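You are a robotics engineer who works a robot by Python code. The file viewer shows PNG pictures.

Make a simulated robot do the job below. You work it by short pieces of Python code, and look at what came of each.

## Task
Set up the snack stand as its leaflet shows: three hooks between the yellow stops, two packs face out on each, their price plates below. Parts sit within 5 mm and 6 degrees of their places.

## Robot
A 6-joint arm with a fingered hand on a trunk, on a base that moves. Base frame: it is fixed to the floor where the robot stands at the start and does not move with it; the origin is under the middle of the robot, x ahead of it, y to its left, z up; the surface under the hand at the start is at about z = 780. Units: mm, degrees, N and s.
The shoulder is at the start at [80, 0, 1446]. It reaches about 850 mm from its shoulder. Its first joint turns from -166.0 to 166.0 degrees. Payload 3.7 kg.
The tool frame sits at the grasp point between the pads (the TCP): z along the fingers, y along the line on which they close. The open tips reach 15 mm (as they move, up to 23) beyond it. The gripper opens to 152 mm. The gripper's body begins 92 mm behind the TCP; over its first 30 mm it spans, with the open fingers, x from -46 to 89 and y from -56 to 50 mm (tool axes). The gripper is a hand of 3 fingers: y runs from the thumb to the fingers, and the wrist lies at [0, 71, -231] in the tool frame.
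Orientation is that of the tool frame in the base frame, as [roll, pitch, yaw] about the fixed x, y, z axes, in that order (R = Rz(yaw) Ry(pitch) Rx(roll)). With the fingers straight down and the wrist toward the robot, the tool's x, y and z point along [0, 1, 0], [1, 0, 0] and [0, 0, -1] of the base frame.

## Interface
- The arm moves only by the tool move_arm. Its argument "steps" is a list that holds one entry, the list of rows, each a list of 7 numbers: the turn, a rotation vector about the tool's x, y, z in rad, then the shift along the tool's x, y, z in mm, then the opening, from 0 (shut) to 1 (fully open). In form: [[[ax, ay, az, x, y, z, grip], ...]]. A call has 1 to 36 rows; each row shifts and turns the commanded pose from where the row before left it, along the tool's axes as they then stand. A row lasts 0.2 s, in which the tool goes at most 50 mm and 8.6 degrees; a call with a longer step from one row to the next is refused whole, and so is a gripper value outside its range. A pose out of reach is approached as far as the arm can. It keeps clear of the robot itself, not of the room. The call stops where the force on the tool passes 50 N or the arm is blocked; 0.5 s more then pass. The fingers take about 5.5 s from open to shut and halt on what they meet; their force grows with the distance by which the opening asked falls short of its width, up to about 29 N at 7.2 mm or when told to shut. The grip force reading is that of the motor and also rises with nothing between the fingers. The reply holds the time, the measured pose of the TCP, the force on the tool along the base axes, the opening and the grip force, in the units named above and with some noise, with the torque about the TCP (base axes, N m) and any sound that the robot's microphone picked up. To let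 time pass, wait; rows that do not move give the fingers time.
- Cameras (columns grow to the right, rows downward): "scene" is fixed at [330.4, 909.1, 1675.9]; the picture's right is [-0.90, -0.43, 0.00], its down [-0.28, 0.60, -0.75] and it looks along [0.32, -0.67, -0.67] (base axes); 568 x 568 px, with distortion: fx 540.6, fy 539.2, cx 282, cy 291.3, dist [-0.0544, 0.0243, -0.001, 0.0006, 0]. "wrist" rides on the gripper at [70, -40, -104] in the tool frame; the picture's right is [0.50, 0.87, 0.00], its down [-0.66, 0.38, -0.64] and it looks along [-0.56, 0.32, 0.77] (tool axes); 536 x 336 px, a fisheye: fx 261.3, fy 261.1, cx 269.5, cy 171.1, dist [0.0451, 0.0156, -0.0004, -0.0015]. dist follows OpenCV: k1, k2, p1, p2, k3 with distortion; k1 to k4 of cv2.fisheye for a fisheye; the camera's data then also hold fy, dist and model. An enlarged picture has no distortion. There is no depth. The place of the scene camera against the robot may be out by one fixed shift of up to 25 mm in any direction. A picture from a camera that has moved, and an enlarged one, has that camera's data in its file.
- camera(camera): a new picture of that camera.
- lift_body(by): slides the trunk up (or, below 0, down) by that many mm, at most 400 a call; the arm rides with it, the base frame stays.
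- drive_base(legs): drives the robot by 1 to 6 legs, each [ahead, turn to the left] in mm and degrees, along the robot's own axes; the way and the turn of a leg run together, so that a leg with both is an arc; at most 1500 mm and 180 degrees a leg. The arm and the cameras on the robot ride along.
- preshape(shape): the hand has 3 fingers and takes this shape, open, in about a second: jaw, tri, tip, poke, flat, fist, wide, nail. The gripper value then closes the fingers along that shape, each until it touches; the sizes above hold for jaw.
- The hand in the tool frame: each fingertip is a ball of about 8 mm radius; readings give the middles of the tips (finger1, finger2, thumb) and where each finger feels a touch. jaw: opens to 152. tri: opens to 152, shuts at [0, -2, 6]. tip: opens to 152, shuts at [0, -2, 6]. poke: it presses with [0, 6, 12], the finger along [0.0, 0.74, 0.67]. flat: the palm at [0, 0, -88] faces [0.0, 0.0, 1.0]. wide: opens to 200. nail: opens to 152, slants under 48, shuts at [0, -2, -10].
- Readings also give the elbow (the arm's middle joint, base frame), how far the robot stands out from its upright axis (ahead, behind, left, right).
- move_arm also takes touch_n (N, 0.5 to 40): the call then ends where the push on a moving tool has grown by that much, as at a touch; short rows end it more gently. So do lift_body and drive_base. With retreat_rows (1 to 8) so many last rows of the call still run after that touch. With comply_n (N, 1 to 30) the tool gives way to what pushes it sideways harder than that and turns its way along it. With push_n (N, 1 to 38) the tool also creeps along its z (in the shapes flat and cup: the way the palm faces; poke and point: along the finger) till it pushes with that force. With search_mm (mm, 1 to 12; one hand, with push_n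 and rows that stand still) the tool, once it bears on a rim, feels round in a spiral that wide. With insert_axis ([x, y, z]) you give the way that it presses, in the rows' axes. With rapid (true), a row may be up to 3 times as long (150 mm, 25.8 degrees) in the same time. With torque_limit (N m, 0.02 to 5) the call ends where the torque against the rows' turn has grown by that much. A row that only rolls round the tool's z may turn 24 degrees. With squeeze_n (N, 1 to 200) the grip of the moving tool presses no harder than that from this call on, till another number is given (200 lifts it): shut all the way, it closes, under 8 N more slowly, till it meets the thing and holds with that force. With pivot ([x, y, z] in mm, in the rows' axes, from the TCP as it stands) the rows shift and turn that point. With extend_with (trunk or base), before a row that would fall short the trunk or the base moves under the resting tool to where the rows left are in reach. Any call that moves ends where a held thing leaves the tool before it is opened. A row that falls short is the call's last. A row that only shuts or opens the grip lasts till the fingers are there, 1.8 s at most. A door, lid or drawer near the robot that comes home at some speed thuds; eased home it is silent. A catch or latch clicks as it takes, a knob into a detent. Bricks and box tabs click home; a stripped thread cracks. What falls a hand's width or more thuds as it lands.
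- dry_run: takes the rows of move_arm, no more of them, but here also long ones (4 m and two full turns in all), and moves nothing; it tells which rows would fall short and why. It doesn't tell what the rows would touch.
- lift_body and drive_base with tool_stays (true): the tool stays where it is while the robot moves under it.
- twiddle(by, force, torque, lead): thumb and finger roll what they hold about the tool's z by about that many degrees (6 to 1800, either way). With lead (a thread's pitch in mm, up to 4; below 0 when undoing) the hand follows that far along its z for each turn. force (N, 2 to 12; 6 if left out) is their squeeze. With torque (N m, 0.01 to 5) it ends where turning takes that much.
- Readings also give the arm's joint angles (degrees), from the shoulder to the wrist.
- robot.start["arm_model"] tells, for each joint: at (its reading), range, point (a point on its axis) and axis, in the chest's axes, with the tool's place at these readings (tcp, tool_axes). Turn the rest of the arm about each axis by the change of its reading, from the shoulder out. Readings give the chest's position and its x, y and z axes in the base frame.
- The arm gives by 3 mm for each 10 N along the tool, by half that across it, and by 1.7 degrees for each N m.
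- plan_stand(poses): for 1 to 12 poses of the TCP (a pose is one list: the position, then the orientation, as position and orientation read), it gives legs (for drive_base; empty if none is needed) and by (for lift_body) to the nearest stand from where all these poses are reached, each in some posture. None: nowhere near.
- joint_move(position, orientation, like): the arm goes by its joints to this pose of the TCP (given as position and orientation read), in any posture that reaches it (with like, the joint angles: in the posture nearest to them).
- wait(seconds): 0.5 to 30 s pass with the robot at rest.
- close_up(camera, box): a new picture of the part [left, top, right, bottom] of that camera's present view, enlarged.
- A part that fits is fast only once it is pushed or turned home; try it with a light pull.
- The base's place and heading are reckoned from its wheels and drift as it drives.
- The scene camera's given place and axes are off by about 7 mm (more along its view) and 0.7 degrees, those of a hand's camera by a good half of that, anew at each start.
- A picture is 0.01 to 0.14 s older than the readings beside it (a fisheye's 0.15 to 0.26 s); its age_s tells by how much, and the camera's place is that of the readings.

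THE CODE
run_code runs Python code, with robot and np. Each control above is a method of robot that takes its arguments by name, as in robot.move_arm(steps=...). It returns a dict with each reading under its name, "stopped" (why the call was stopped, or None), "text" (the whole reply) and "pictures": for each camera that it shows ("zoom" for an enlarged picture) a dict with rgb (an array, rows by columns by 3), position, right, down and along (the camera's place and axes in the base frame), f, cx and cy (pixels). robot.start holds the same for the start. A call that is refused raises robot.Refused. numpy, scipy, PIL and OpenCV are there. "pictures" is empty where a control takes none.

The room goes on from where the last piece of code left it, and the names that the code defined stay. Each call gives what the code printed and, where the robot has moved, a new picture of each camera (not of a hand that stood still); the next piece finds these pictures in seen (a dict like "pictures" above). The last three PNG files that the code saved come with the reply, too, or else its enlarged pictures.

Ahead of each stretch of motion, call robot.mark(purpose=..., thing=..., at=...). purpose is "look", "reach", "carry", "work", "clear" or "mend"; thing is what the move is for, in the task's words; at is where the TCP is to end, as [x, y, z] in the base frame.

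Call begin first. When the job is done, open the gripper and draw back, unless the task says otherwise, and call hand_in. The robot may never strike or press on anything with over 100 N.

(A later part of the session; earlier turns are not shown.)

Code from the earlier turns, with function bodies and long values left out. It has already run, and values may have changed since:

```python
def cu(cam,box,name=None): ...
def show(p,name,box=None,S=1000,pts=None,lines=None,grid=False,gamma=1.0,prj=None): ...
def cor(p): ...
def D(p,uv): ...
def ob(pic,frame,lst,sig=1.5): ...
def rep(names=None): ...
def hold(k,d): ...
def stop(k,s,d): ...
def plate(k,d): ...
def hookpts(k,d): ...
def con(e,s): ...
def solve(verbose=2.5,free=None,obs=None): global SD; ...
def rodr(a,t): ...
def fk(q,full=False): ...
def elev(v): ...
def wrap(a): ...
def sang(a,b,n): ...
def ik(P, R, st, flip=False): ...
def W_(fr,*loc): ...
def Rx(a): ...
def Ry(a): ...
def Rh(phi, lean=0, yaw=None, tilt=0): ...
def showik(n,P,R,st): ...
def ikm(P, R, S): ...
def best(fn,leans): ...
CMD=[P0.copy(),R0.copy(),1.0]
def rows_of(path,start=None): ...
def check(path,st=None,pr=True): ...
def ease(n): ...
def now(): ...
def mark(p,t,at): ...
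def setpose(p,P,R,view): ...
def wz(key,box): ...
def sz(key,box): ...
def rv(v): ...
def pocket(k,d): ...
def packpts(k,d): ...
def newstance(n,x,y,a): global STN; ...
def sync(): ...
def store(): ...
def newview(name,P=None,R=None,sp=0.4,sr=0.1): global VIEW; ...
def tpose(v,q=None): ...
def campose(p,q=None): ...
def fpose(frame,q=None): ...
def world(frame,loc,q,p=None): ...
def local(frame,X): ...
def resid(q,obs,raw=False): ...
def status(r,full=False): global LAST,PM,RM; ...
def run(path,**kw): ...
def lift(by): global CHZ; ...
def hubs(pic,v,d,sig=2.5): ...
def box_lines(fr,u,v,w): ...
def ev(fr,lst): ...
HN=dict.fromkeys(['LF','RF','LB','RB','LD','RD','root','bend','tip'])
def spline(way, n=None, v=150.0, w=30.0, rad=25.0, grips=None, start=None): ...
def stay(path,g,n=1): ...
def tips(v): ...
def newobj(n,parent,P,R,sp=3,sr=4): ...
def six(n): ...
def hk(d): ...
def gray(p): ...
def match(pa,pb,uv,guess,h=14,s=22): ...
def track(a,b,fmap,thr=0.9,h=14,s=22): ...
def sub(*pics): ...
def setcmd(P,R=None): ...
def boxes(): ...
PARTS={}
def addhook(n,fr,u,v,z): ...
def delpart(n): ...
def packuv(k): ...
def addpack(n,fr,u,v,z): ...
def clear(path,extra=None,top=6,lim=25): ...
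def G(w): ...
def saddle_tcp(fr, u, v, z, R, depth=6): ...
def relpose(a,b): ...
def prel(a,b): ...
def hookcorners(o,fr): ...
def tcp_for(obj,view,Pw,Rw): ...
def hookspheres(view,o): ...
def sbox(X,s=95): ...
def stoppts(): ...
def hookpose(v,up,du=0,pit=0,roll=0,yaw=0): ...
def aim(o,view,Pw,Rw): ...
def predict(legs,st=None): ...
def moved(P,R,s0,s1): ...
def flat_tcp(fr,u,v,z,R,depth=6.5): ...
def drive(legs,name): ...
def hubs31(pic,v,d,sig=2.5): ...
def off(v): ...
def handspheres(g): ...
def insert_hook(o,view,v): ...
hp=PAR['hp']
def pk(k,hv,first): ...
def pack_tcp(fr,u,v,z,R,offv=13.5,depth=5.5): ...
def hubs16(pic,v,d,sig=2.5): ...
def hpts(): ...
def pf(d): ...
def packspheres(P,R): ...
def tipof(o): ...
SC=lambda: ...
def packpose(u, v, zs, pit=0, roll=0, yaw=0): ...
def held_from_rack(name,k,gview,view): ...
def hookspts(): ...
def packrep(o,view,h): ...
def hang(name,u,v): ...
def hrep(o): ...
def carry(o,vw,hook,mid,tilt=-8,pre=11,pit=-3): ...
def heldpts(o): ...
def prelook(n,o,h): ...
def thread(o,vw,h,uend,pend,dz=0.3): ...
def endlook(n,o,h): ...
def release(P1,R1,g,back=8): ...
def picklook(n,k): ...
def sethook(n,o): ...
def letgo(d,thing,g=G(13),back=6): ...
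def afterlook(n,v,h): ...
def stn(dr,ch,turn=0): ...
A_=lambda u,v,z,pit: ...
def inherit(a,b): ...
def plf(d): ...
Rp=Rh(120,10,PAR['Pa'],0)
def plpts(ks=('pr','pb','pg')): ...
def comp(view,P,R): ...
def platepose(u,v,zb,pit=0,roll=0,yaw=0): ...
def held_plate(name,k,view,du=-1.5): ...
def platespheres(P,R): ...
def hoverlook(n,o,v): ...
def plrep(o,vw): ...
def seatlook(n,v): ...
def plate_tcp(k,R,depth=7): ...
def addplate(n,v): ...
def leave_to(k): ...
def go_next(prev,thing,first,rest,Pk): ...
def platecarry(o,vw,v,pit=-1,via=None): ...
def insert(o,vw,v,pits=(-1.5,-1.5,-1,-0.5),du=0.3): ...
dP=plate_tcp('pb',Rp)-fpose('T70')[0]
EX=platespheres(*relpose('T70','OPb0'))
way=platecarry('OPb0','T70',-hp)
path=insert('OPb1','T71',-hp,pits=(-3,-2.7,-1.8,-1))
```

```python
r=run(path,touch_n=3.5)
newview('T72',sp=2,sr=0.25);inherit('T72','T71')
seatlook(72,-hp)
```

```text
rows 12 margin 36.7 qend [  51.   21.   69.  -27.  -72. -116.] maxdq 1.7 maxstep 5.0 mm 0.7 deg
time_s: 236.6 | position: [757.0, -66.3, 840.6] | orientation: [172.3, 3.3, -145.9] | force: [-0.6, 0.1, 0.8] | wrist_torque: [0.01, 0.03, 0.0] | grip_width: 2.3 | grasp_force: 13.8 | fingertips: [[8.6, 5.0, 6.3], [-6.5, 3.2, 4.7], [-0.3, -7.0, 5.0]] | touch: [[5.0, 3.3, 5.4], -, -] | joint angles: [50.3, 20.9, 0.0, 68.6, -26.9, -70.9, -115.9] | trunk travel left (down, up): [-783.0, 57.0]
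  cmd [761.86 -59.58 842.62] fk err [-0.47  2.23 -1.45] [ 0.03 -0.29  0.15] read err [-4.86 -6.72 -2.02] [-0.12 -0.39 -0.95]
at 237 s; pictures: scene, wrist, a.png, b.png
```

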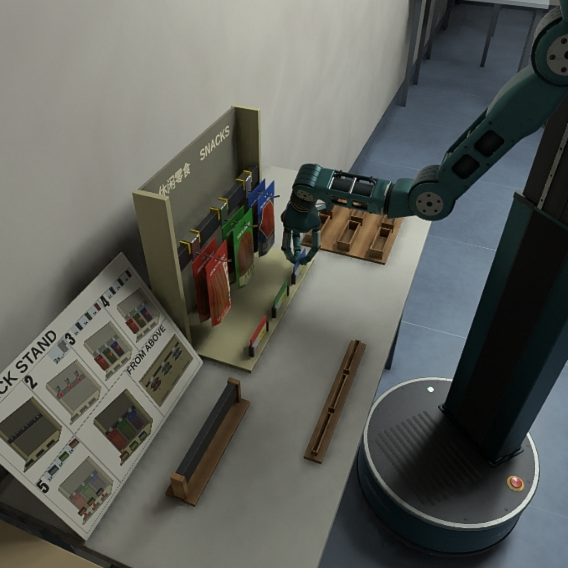

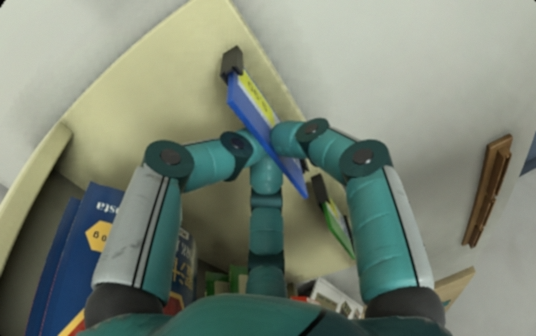

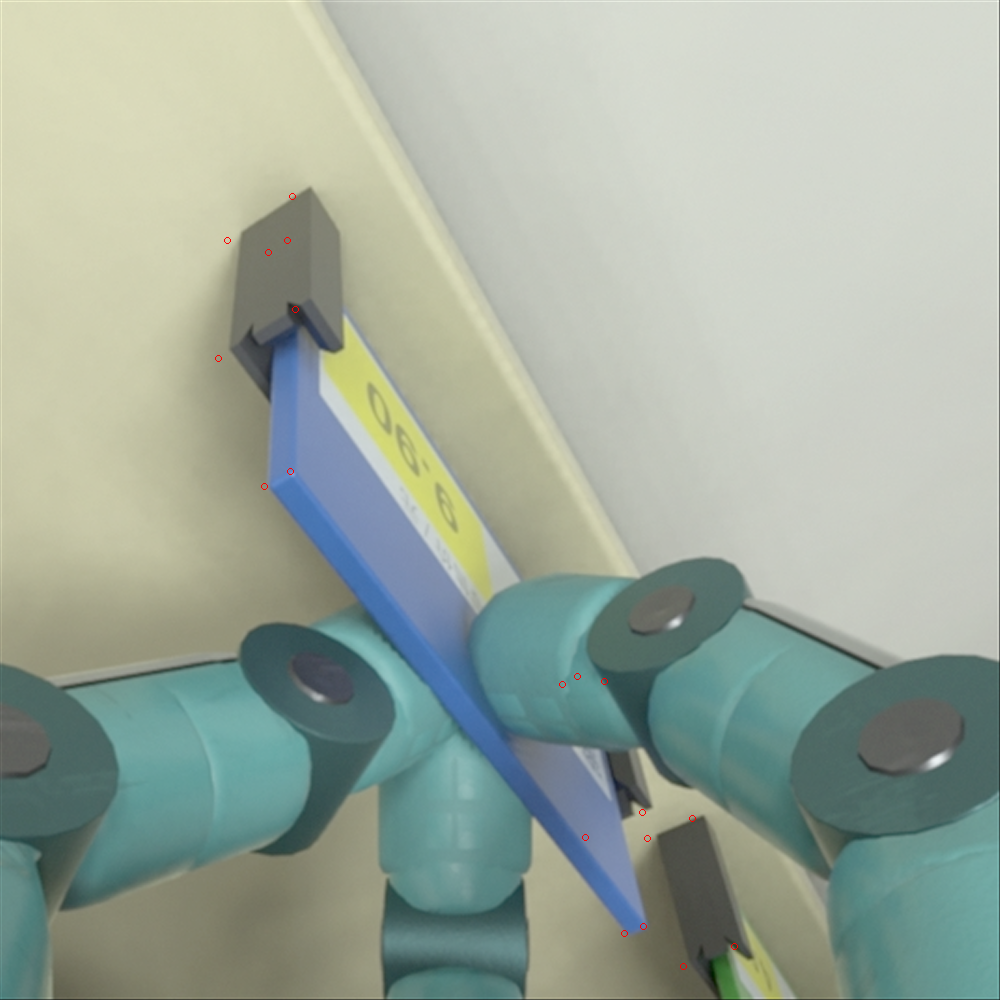

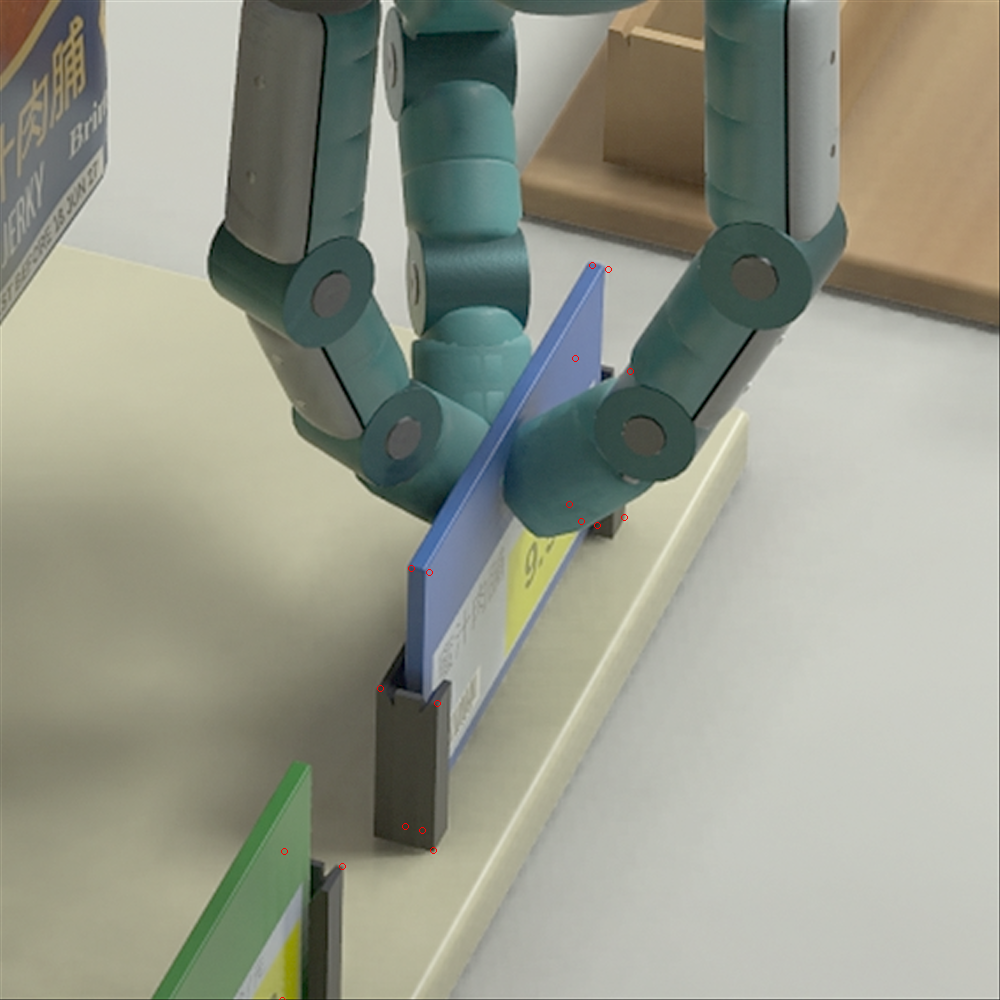

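```python
addplate('setB',-hp)
P0,R0_=CMD[0].copy(),CMD[1].copy()
first=[(P0,R0_,G(19))]
Pe=W_('S',-130,-100,175);Re=Rh(120,8,None,18)
rest=spline([(P0+[0,0,32],Rh(120,10,None,1)),(Pe,Re)],v=90,rad=[9,5],start=list(first[0]),grips=lambda s:G(float(np.interp(s,[65,215],[19,70]))))
path=first+rest
m=check(path);clear(path,lim=30,top=8);assert m>2
mark('clear','blue price plate',Pe)
r=run(path)
newview('T73',sp=2,sr=0.25)
p=sz('s73a',sbox(W_('S',110,0,215),165));show(cor(p),'a.png',gamma=0.7)
p=sz('s73b',sbox(W_('S',14,0,40),150));show(cor(p),'b.png',gamma=0.7)
p=cu('scene',[0,250,215,545]);show(p,'c.png',gamma=0.8)
```

```text
rows 15 margin 14.7 qend [  42.  -15.  132.  -31.  -82. -113.] maxdq 7.5 maxstep 21.6 mm 2.1 deg
  clear: setB:2.7(f10@2), holderR:7.3(th0@0), HRtip:8.6(body@4), hungDbelly:20.2(body@0), HRpeg:20.3(body@4)
rows 15 margin 14.7 qend [  42.  -15.  132.  -31.  -82. -113.] maxdq 7.5 maxstep 21.6 mm 2.1 deg
time_s: 240.8 | position: [607.8, -46.2, 953.1] | orientation: [-177.8, 19.5, -144.5] | force: [0.6, -0.1, 0.6] | wrist_torque: [0.02, 0.01, 0.0] | grip_width: 68.2 | grasp_force: 0.1 | fingertips: [[37.2, 20.7, 6.0], [-36.3, 20.7, 5.9], [0.1, -41.9, 6.3]] | joint angles: [41.9, -15.5, 0.0, 131.6, -30.9, -81.7, -112.1] | trunk travel left (down, up): [-783.0, 57.0]
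  cmd [609.95 -40.36 954.74] fk err [ 0.05  1.93 -1.6 ] [ 0.17  0.19 -0.04] read err [-2.15 -5.84 -1.64] [ 0.17  0.12 -1.1 ]
at 241 s; pictures: scene, wrist, a.png, b.png, c.png
```

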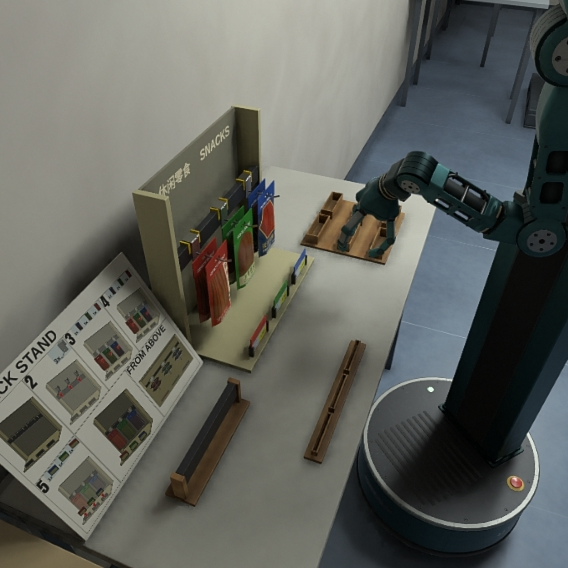

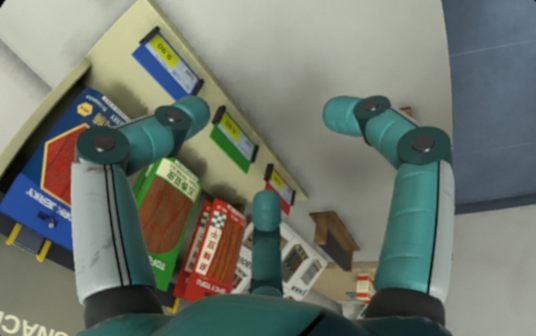

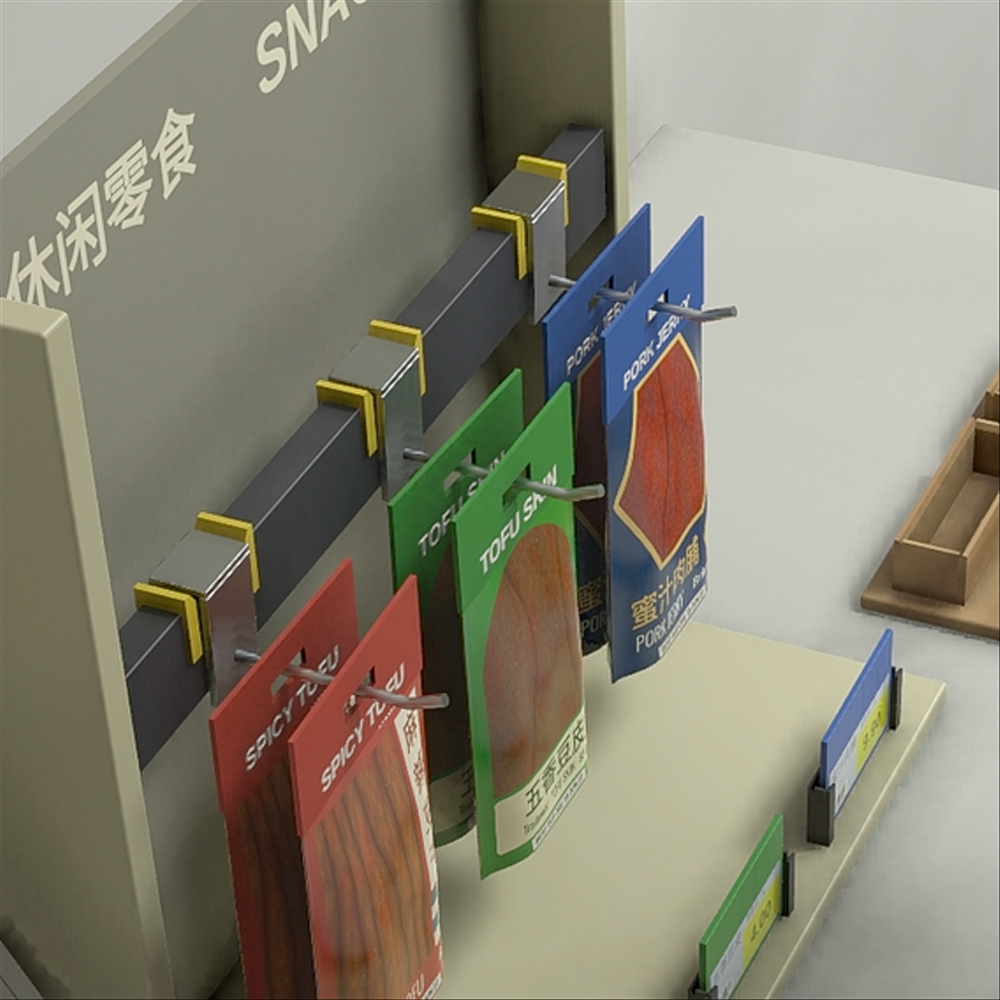

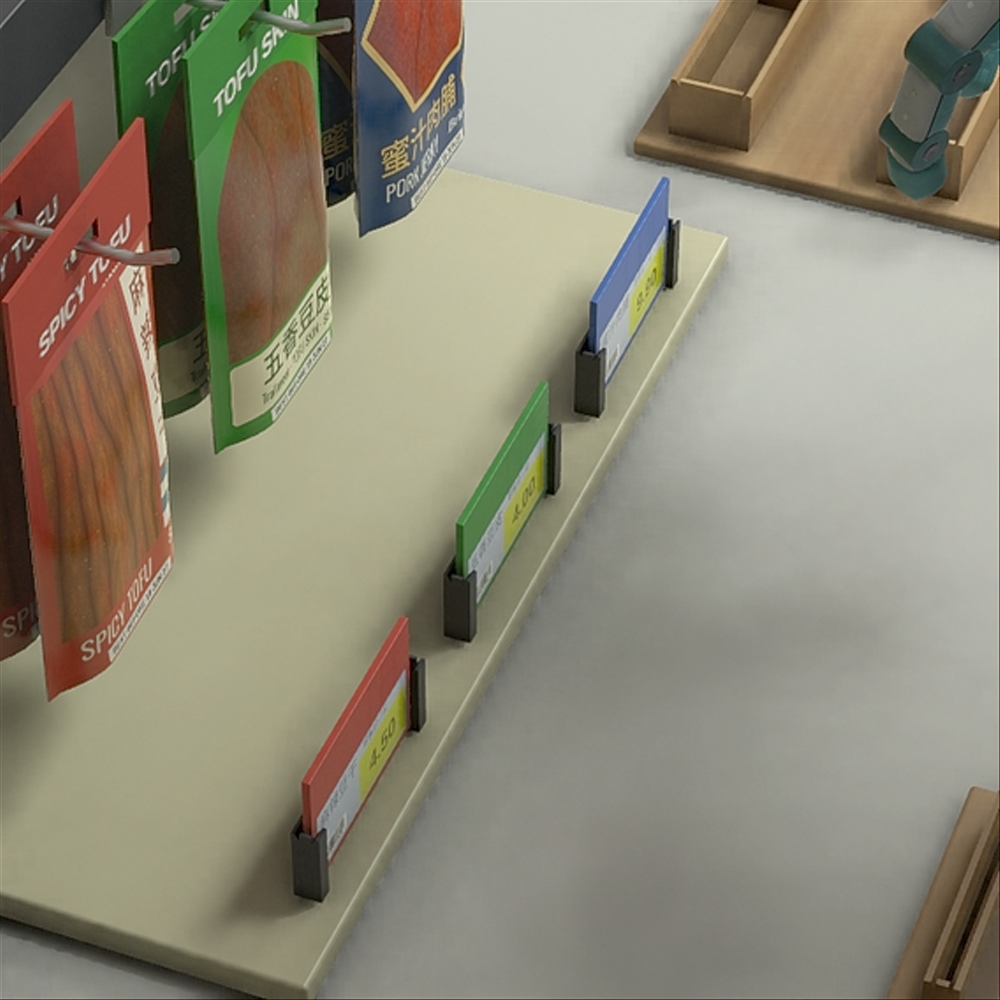

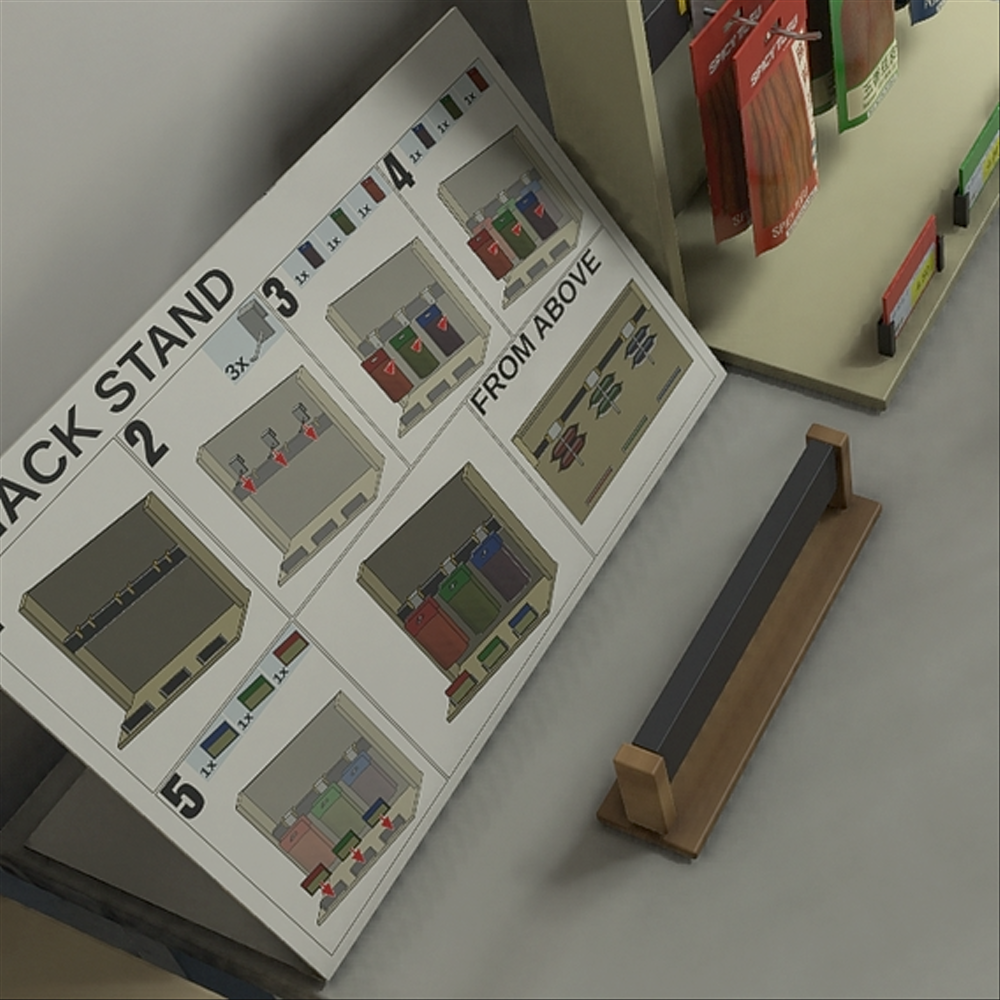

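```python
for n,v,os_,h,f in(('L',129,('OA7','OF9'),'OL5','a.png'),('M',-1,('OBB','OC6'),'OM2','b.png'),('R',-131,('OD','OE6'),'OR2','c.png')):
    p=sz('fin'+n,sbox(W_('S',120,v,222),62));show(cor(p),f,gamma=0.7,pts=np.vstack([heldpts(o) for o in os_]+[ev(h,hk(HN))]))
```

```text
at 241 s; pictures: a.png, b.png, c.png
```

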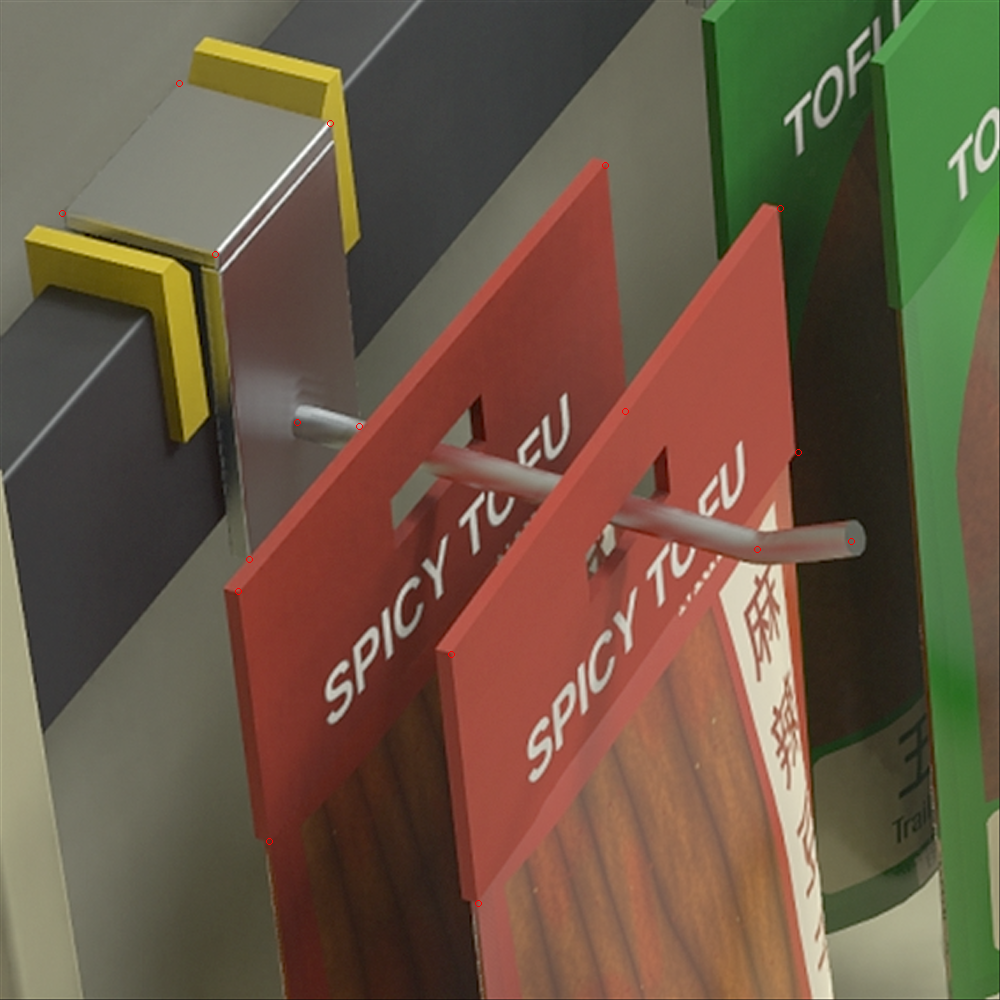

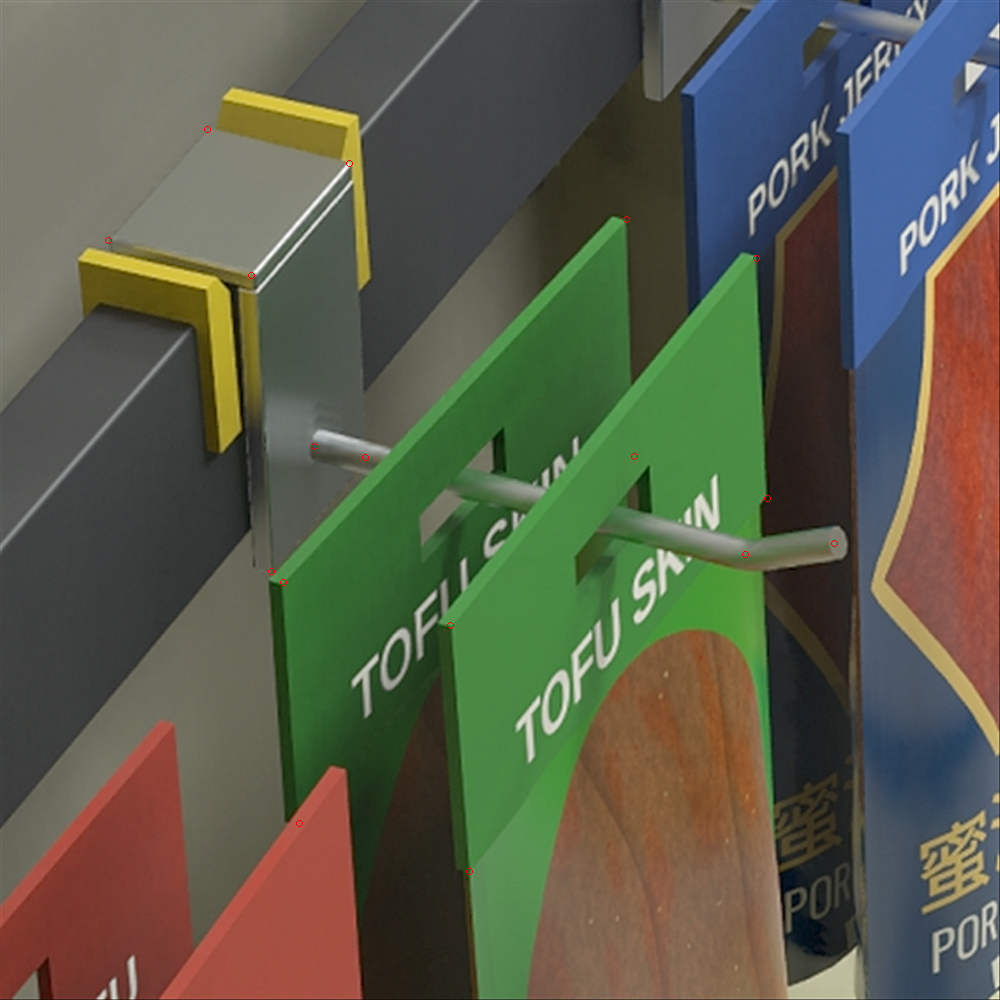

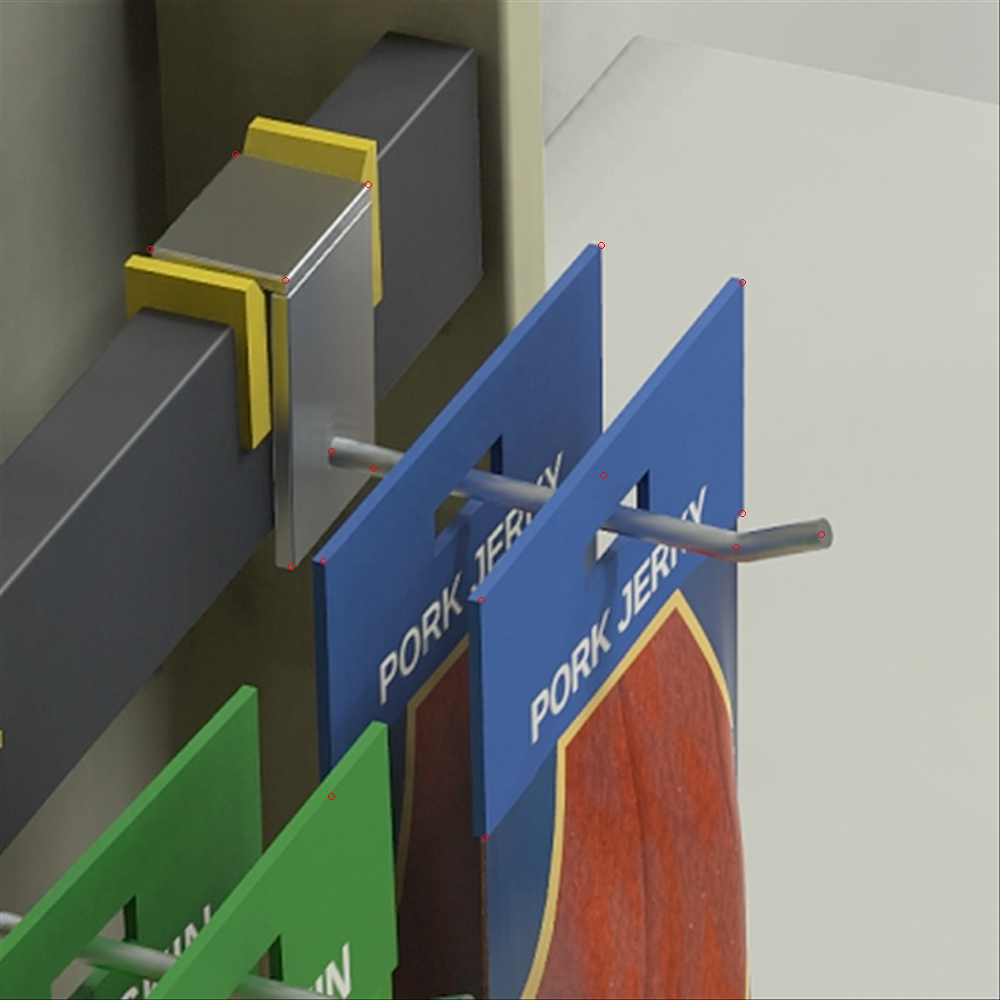

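Request:
hand_in()

```text
Handed in.
```

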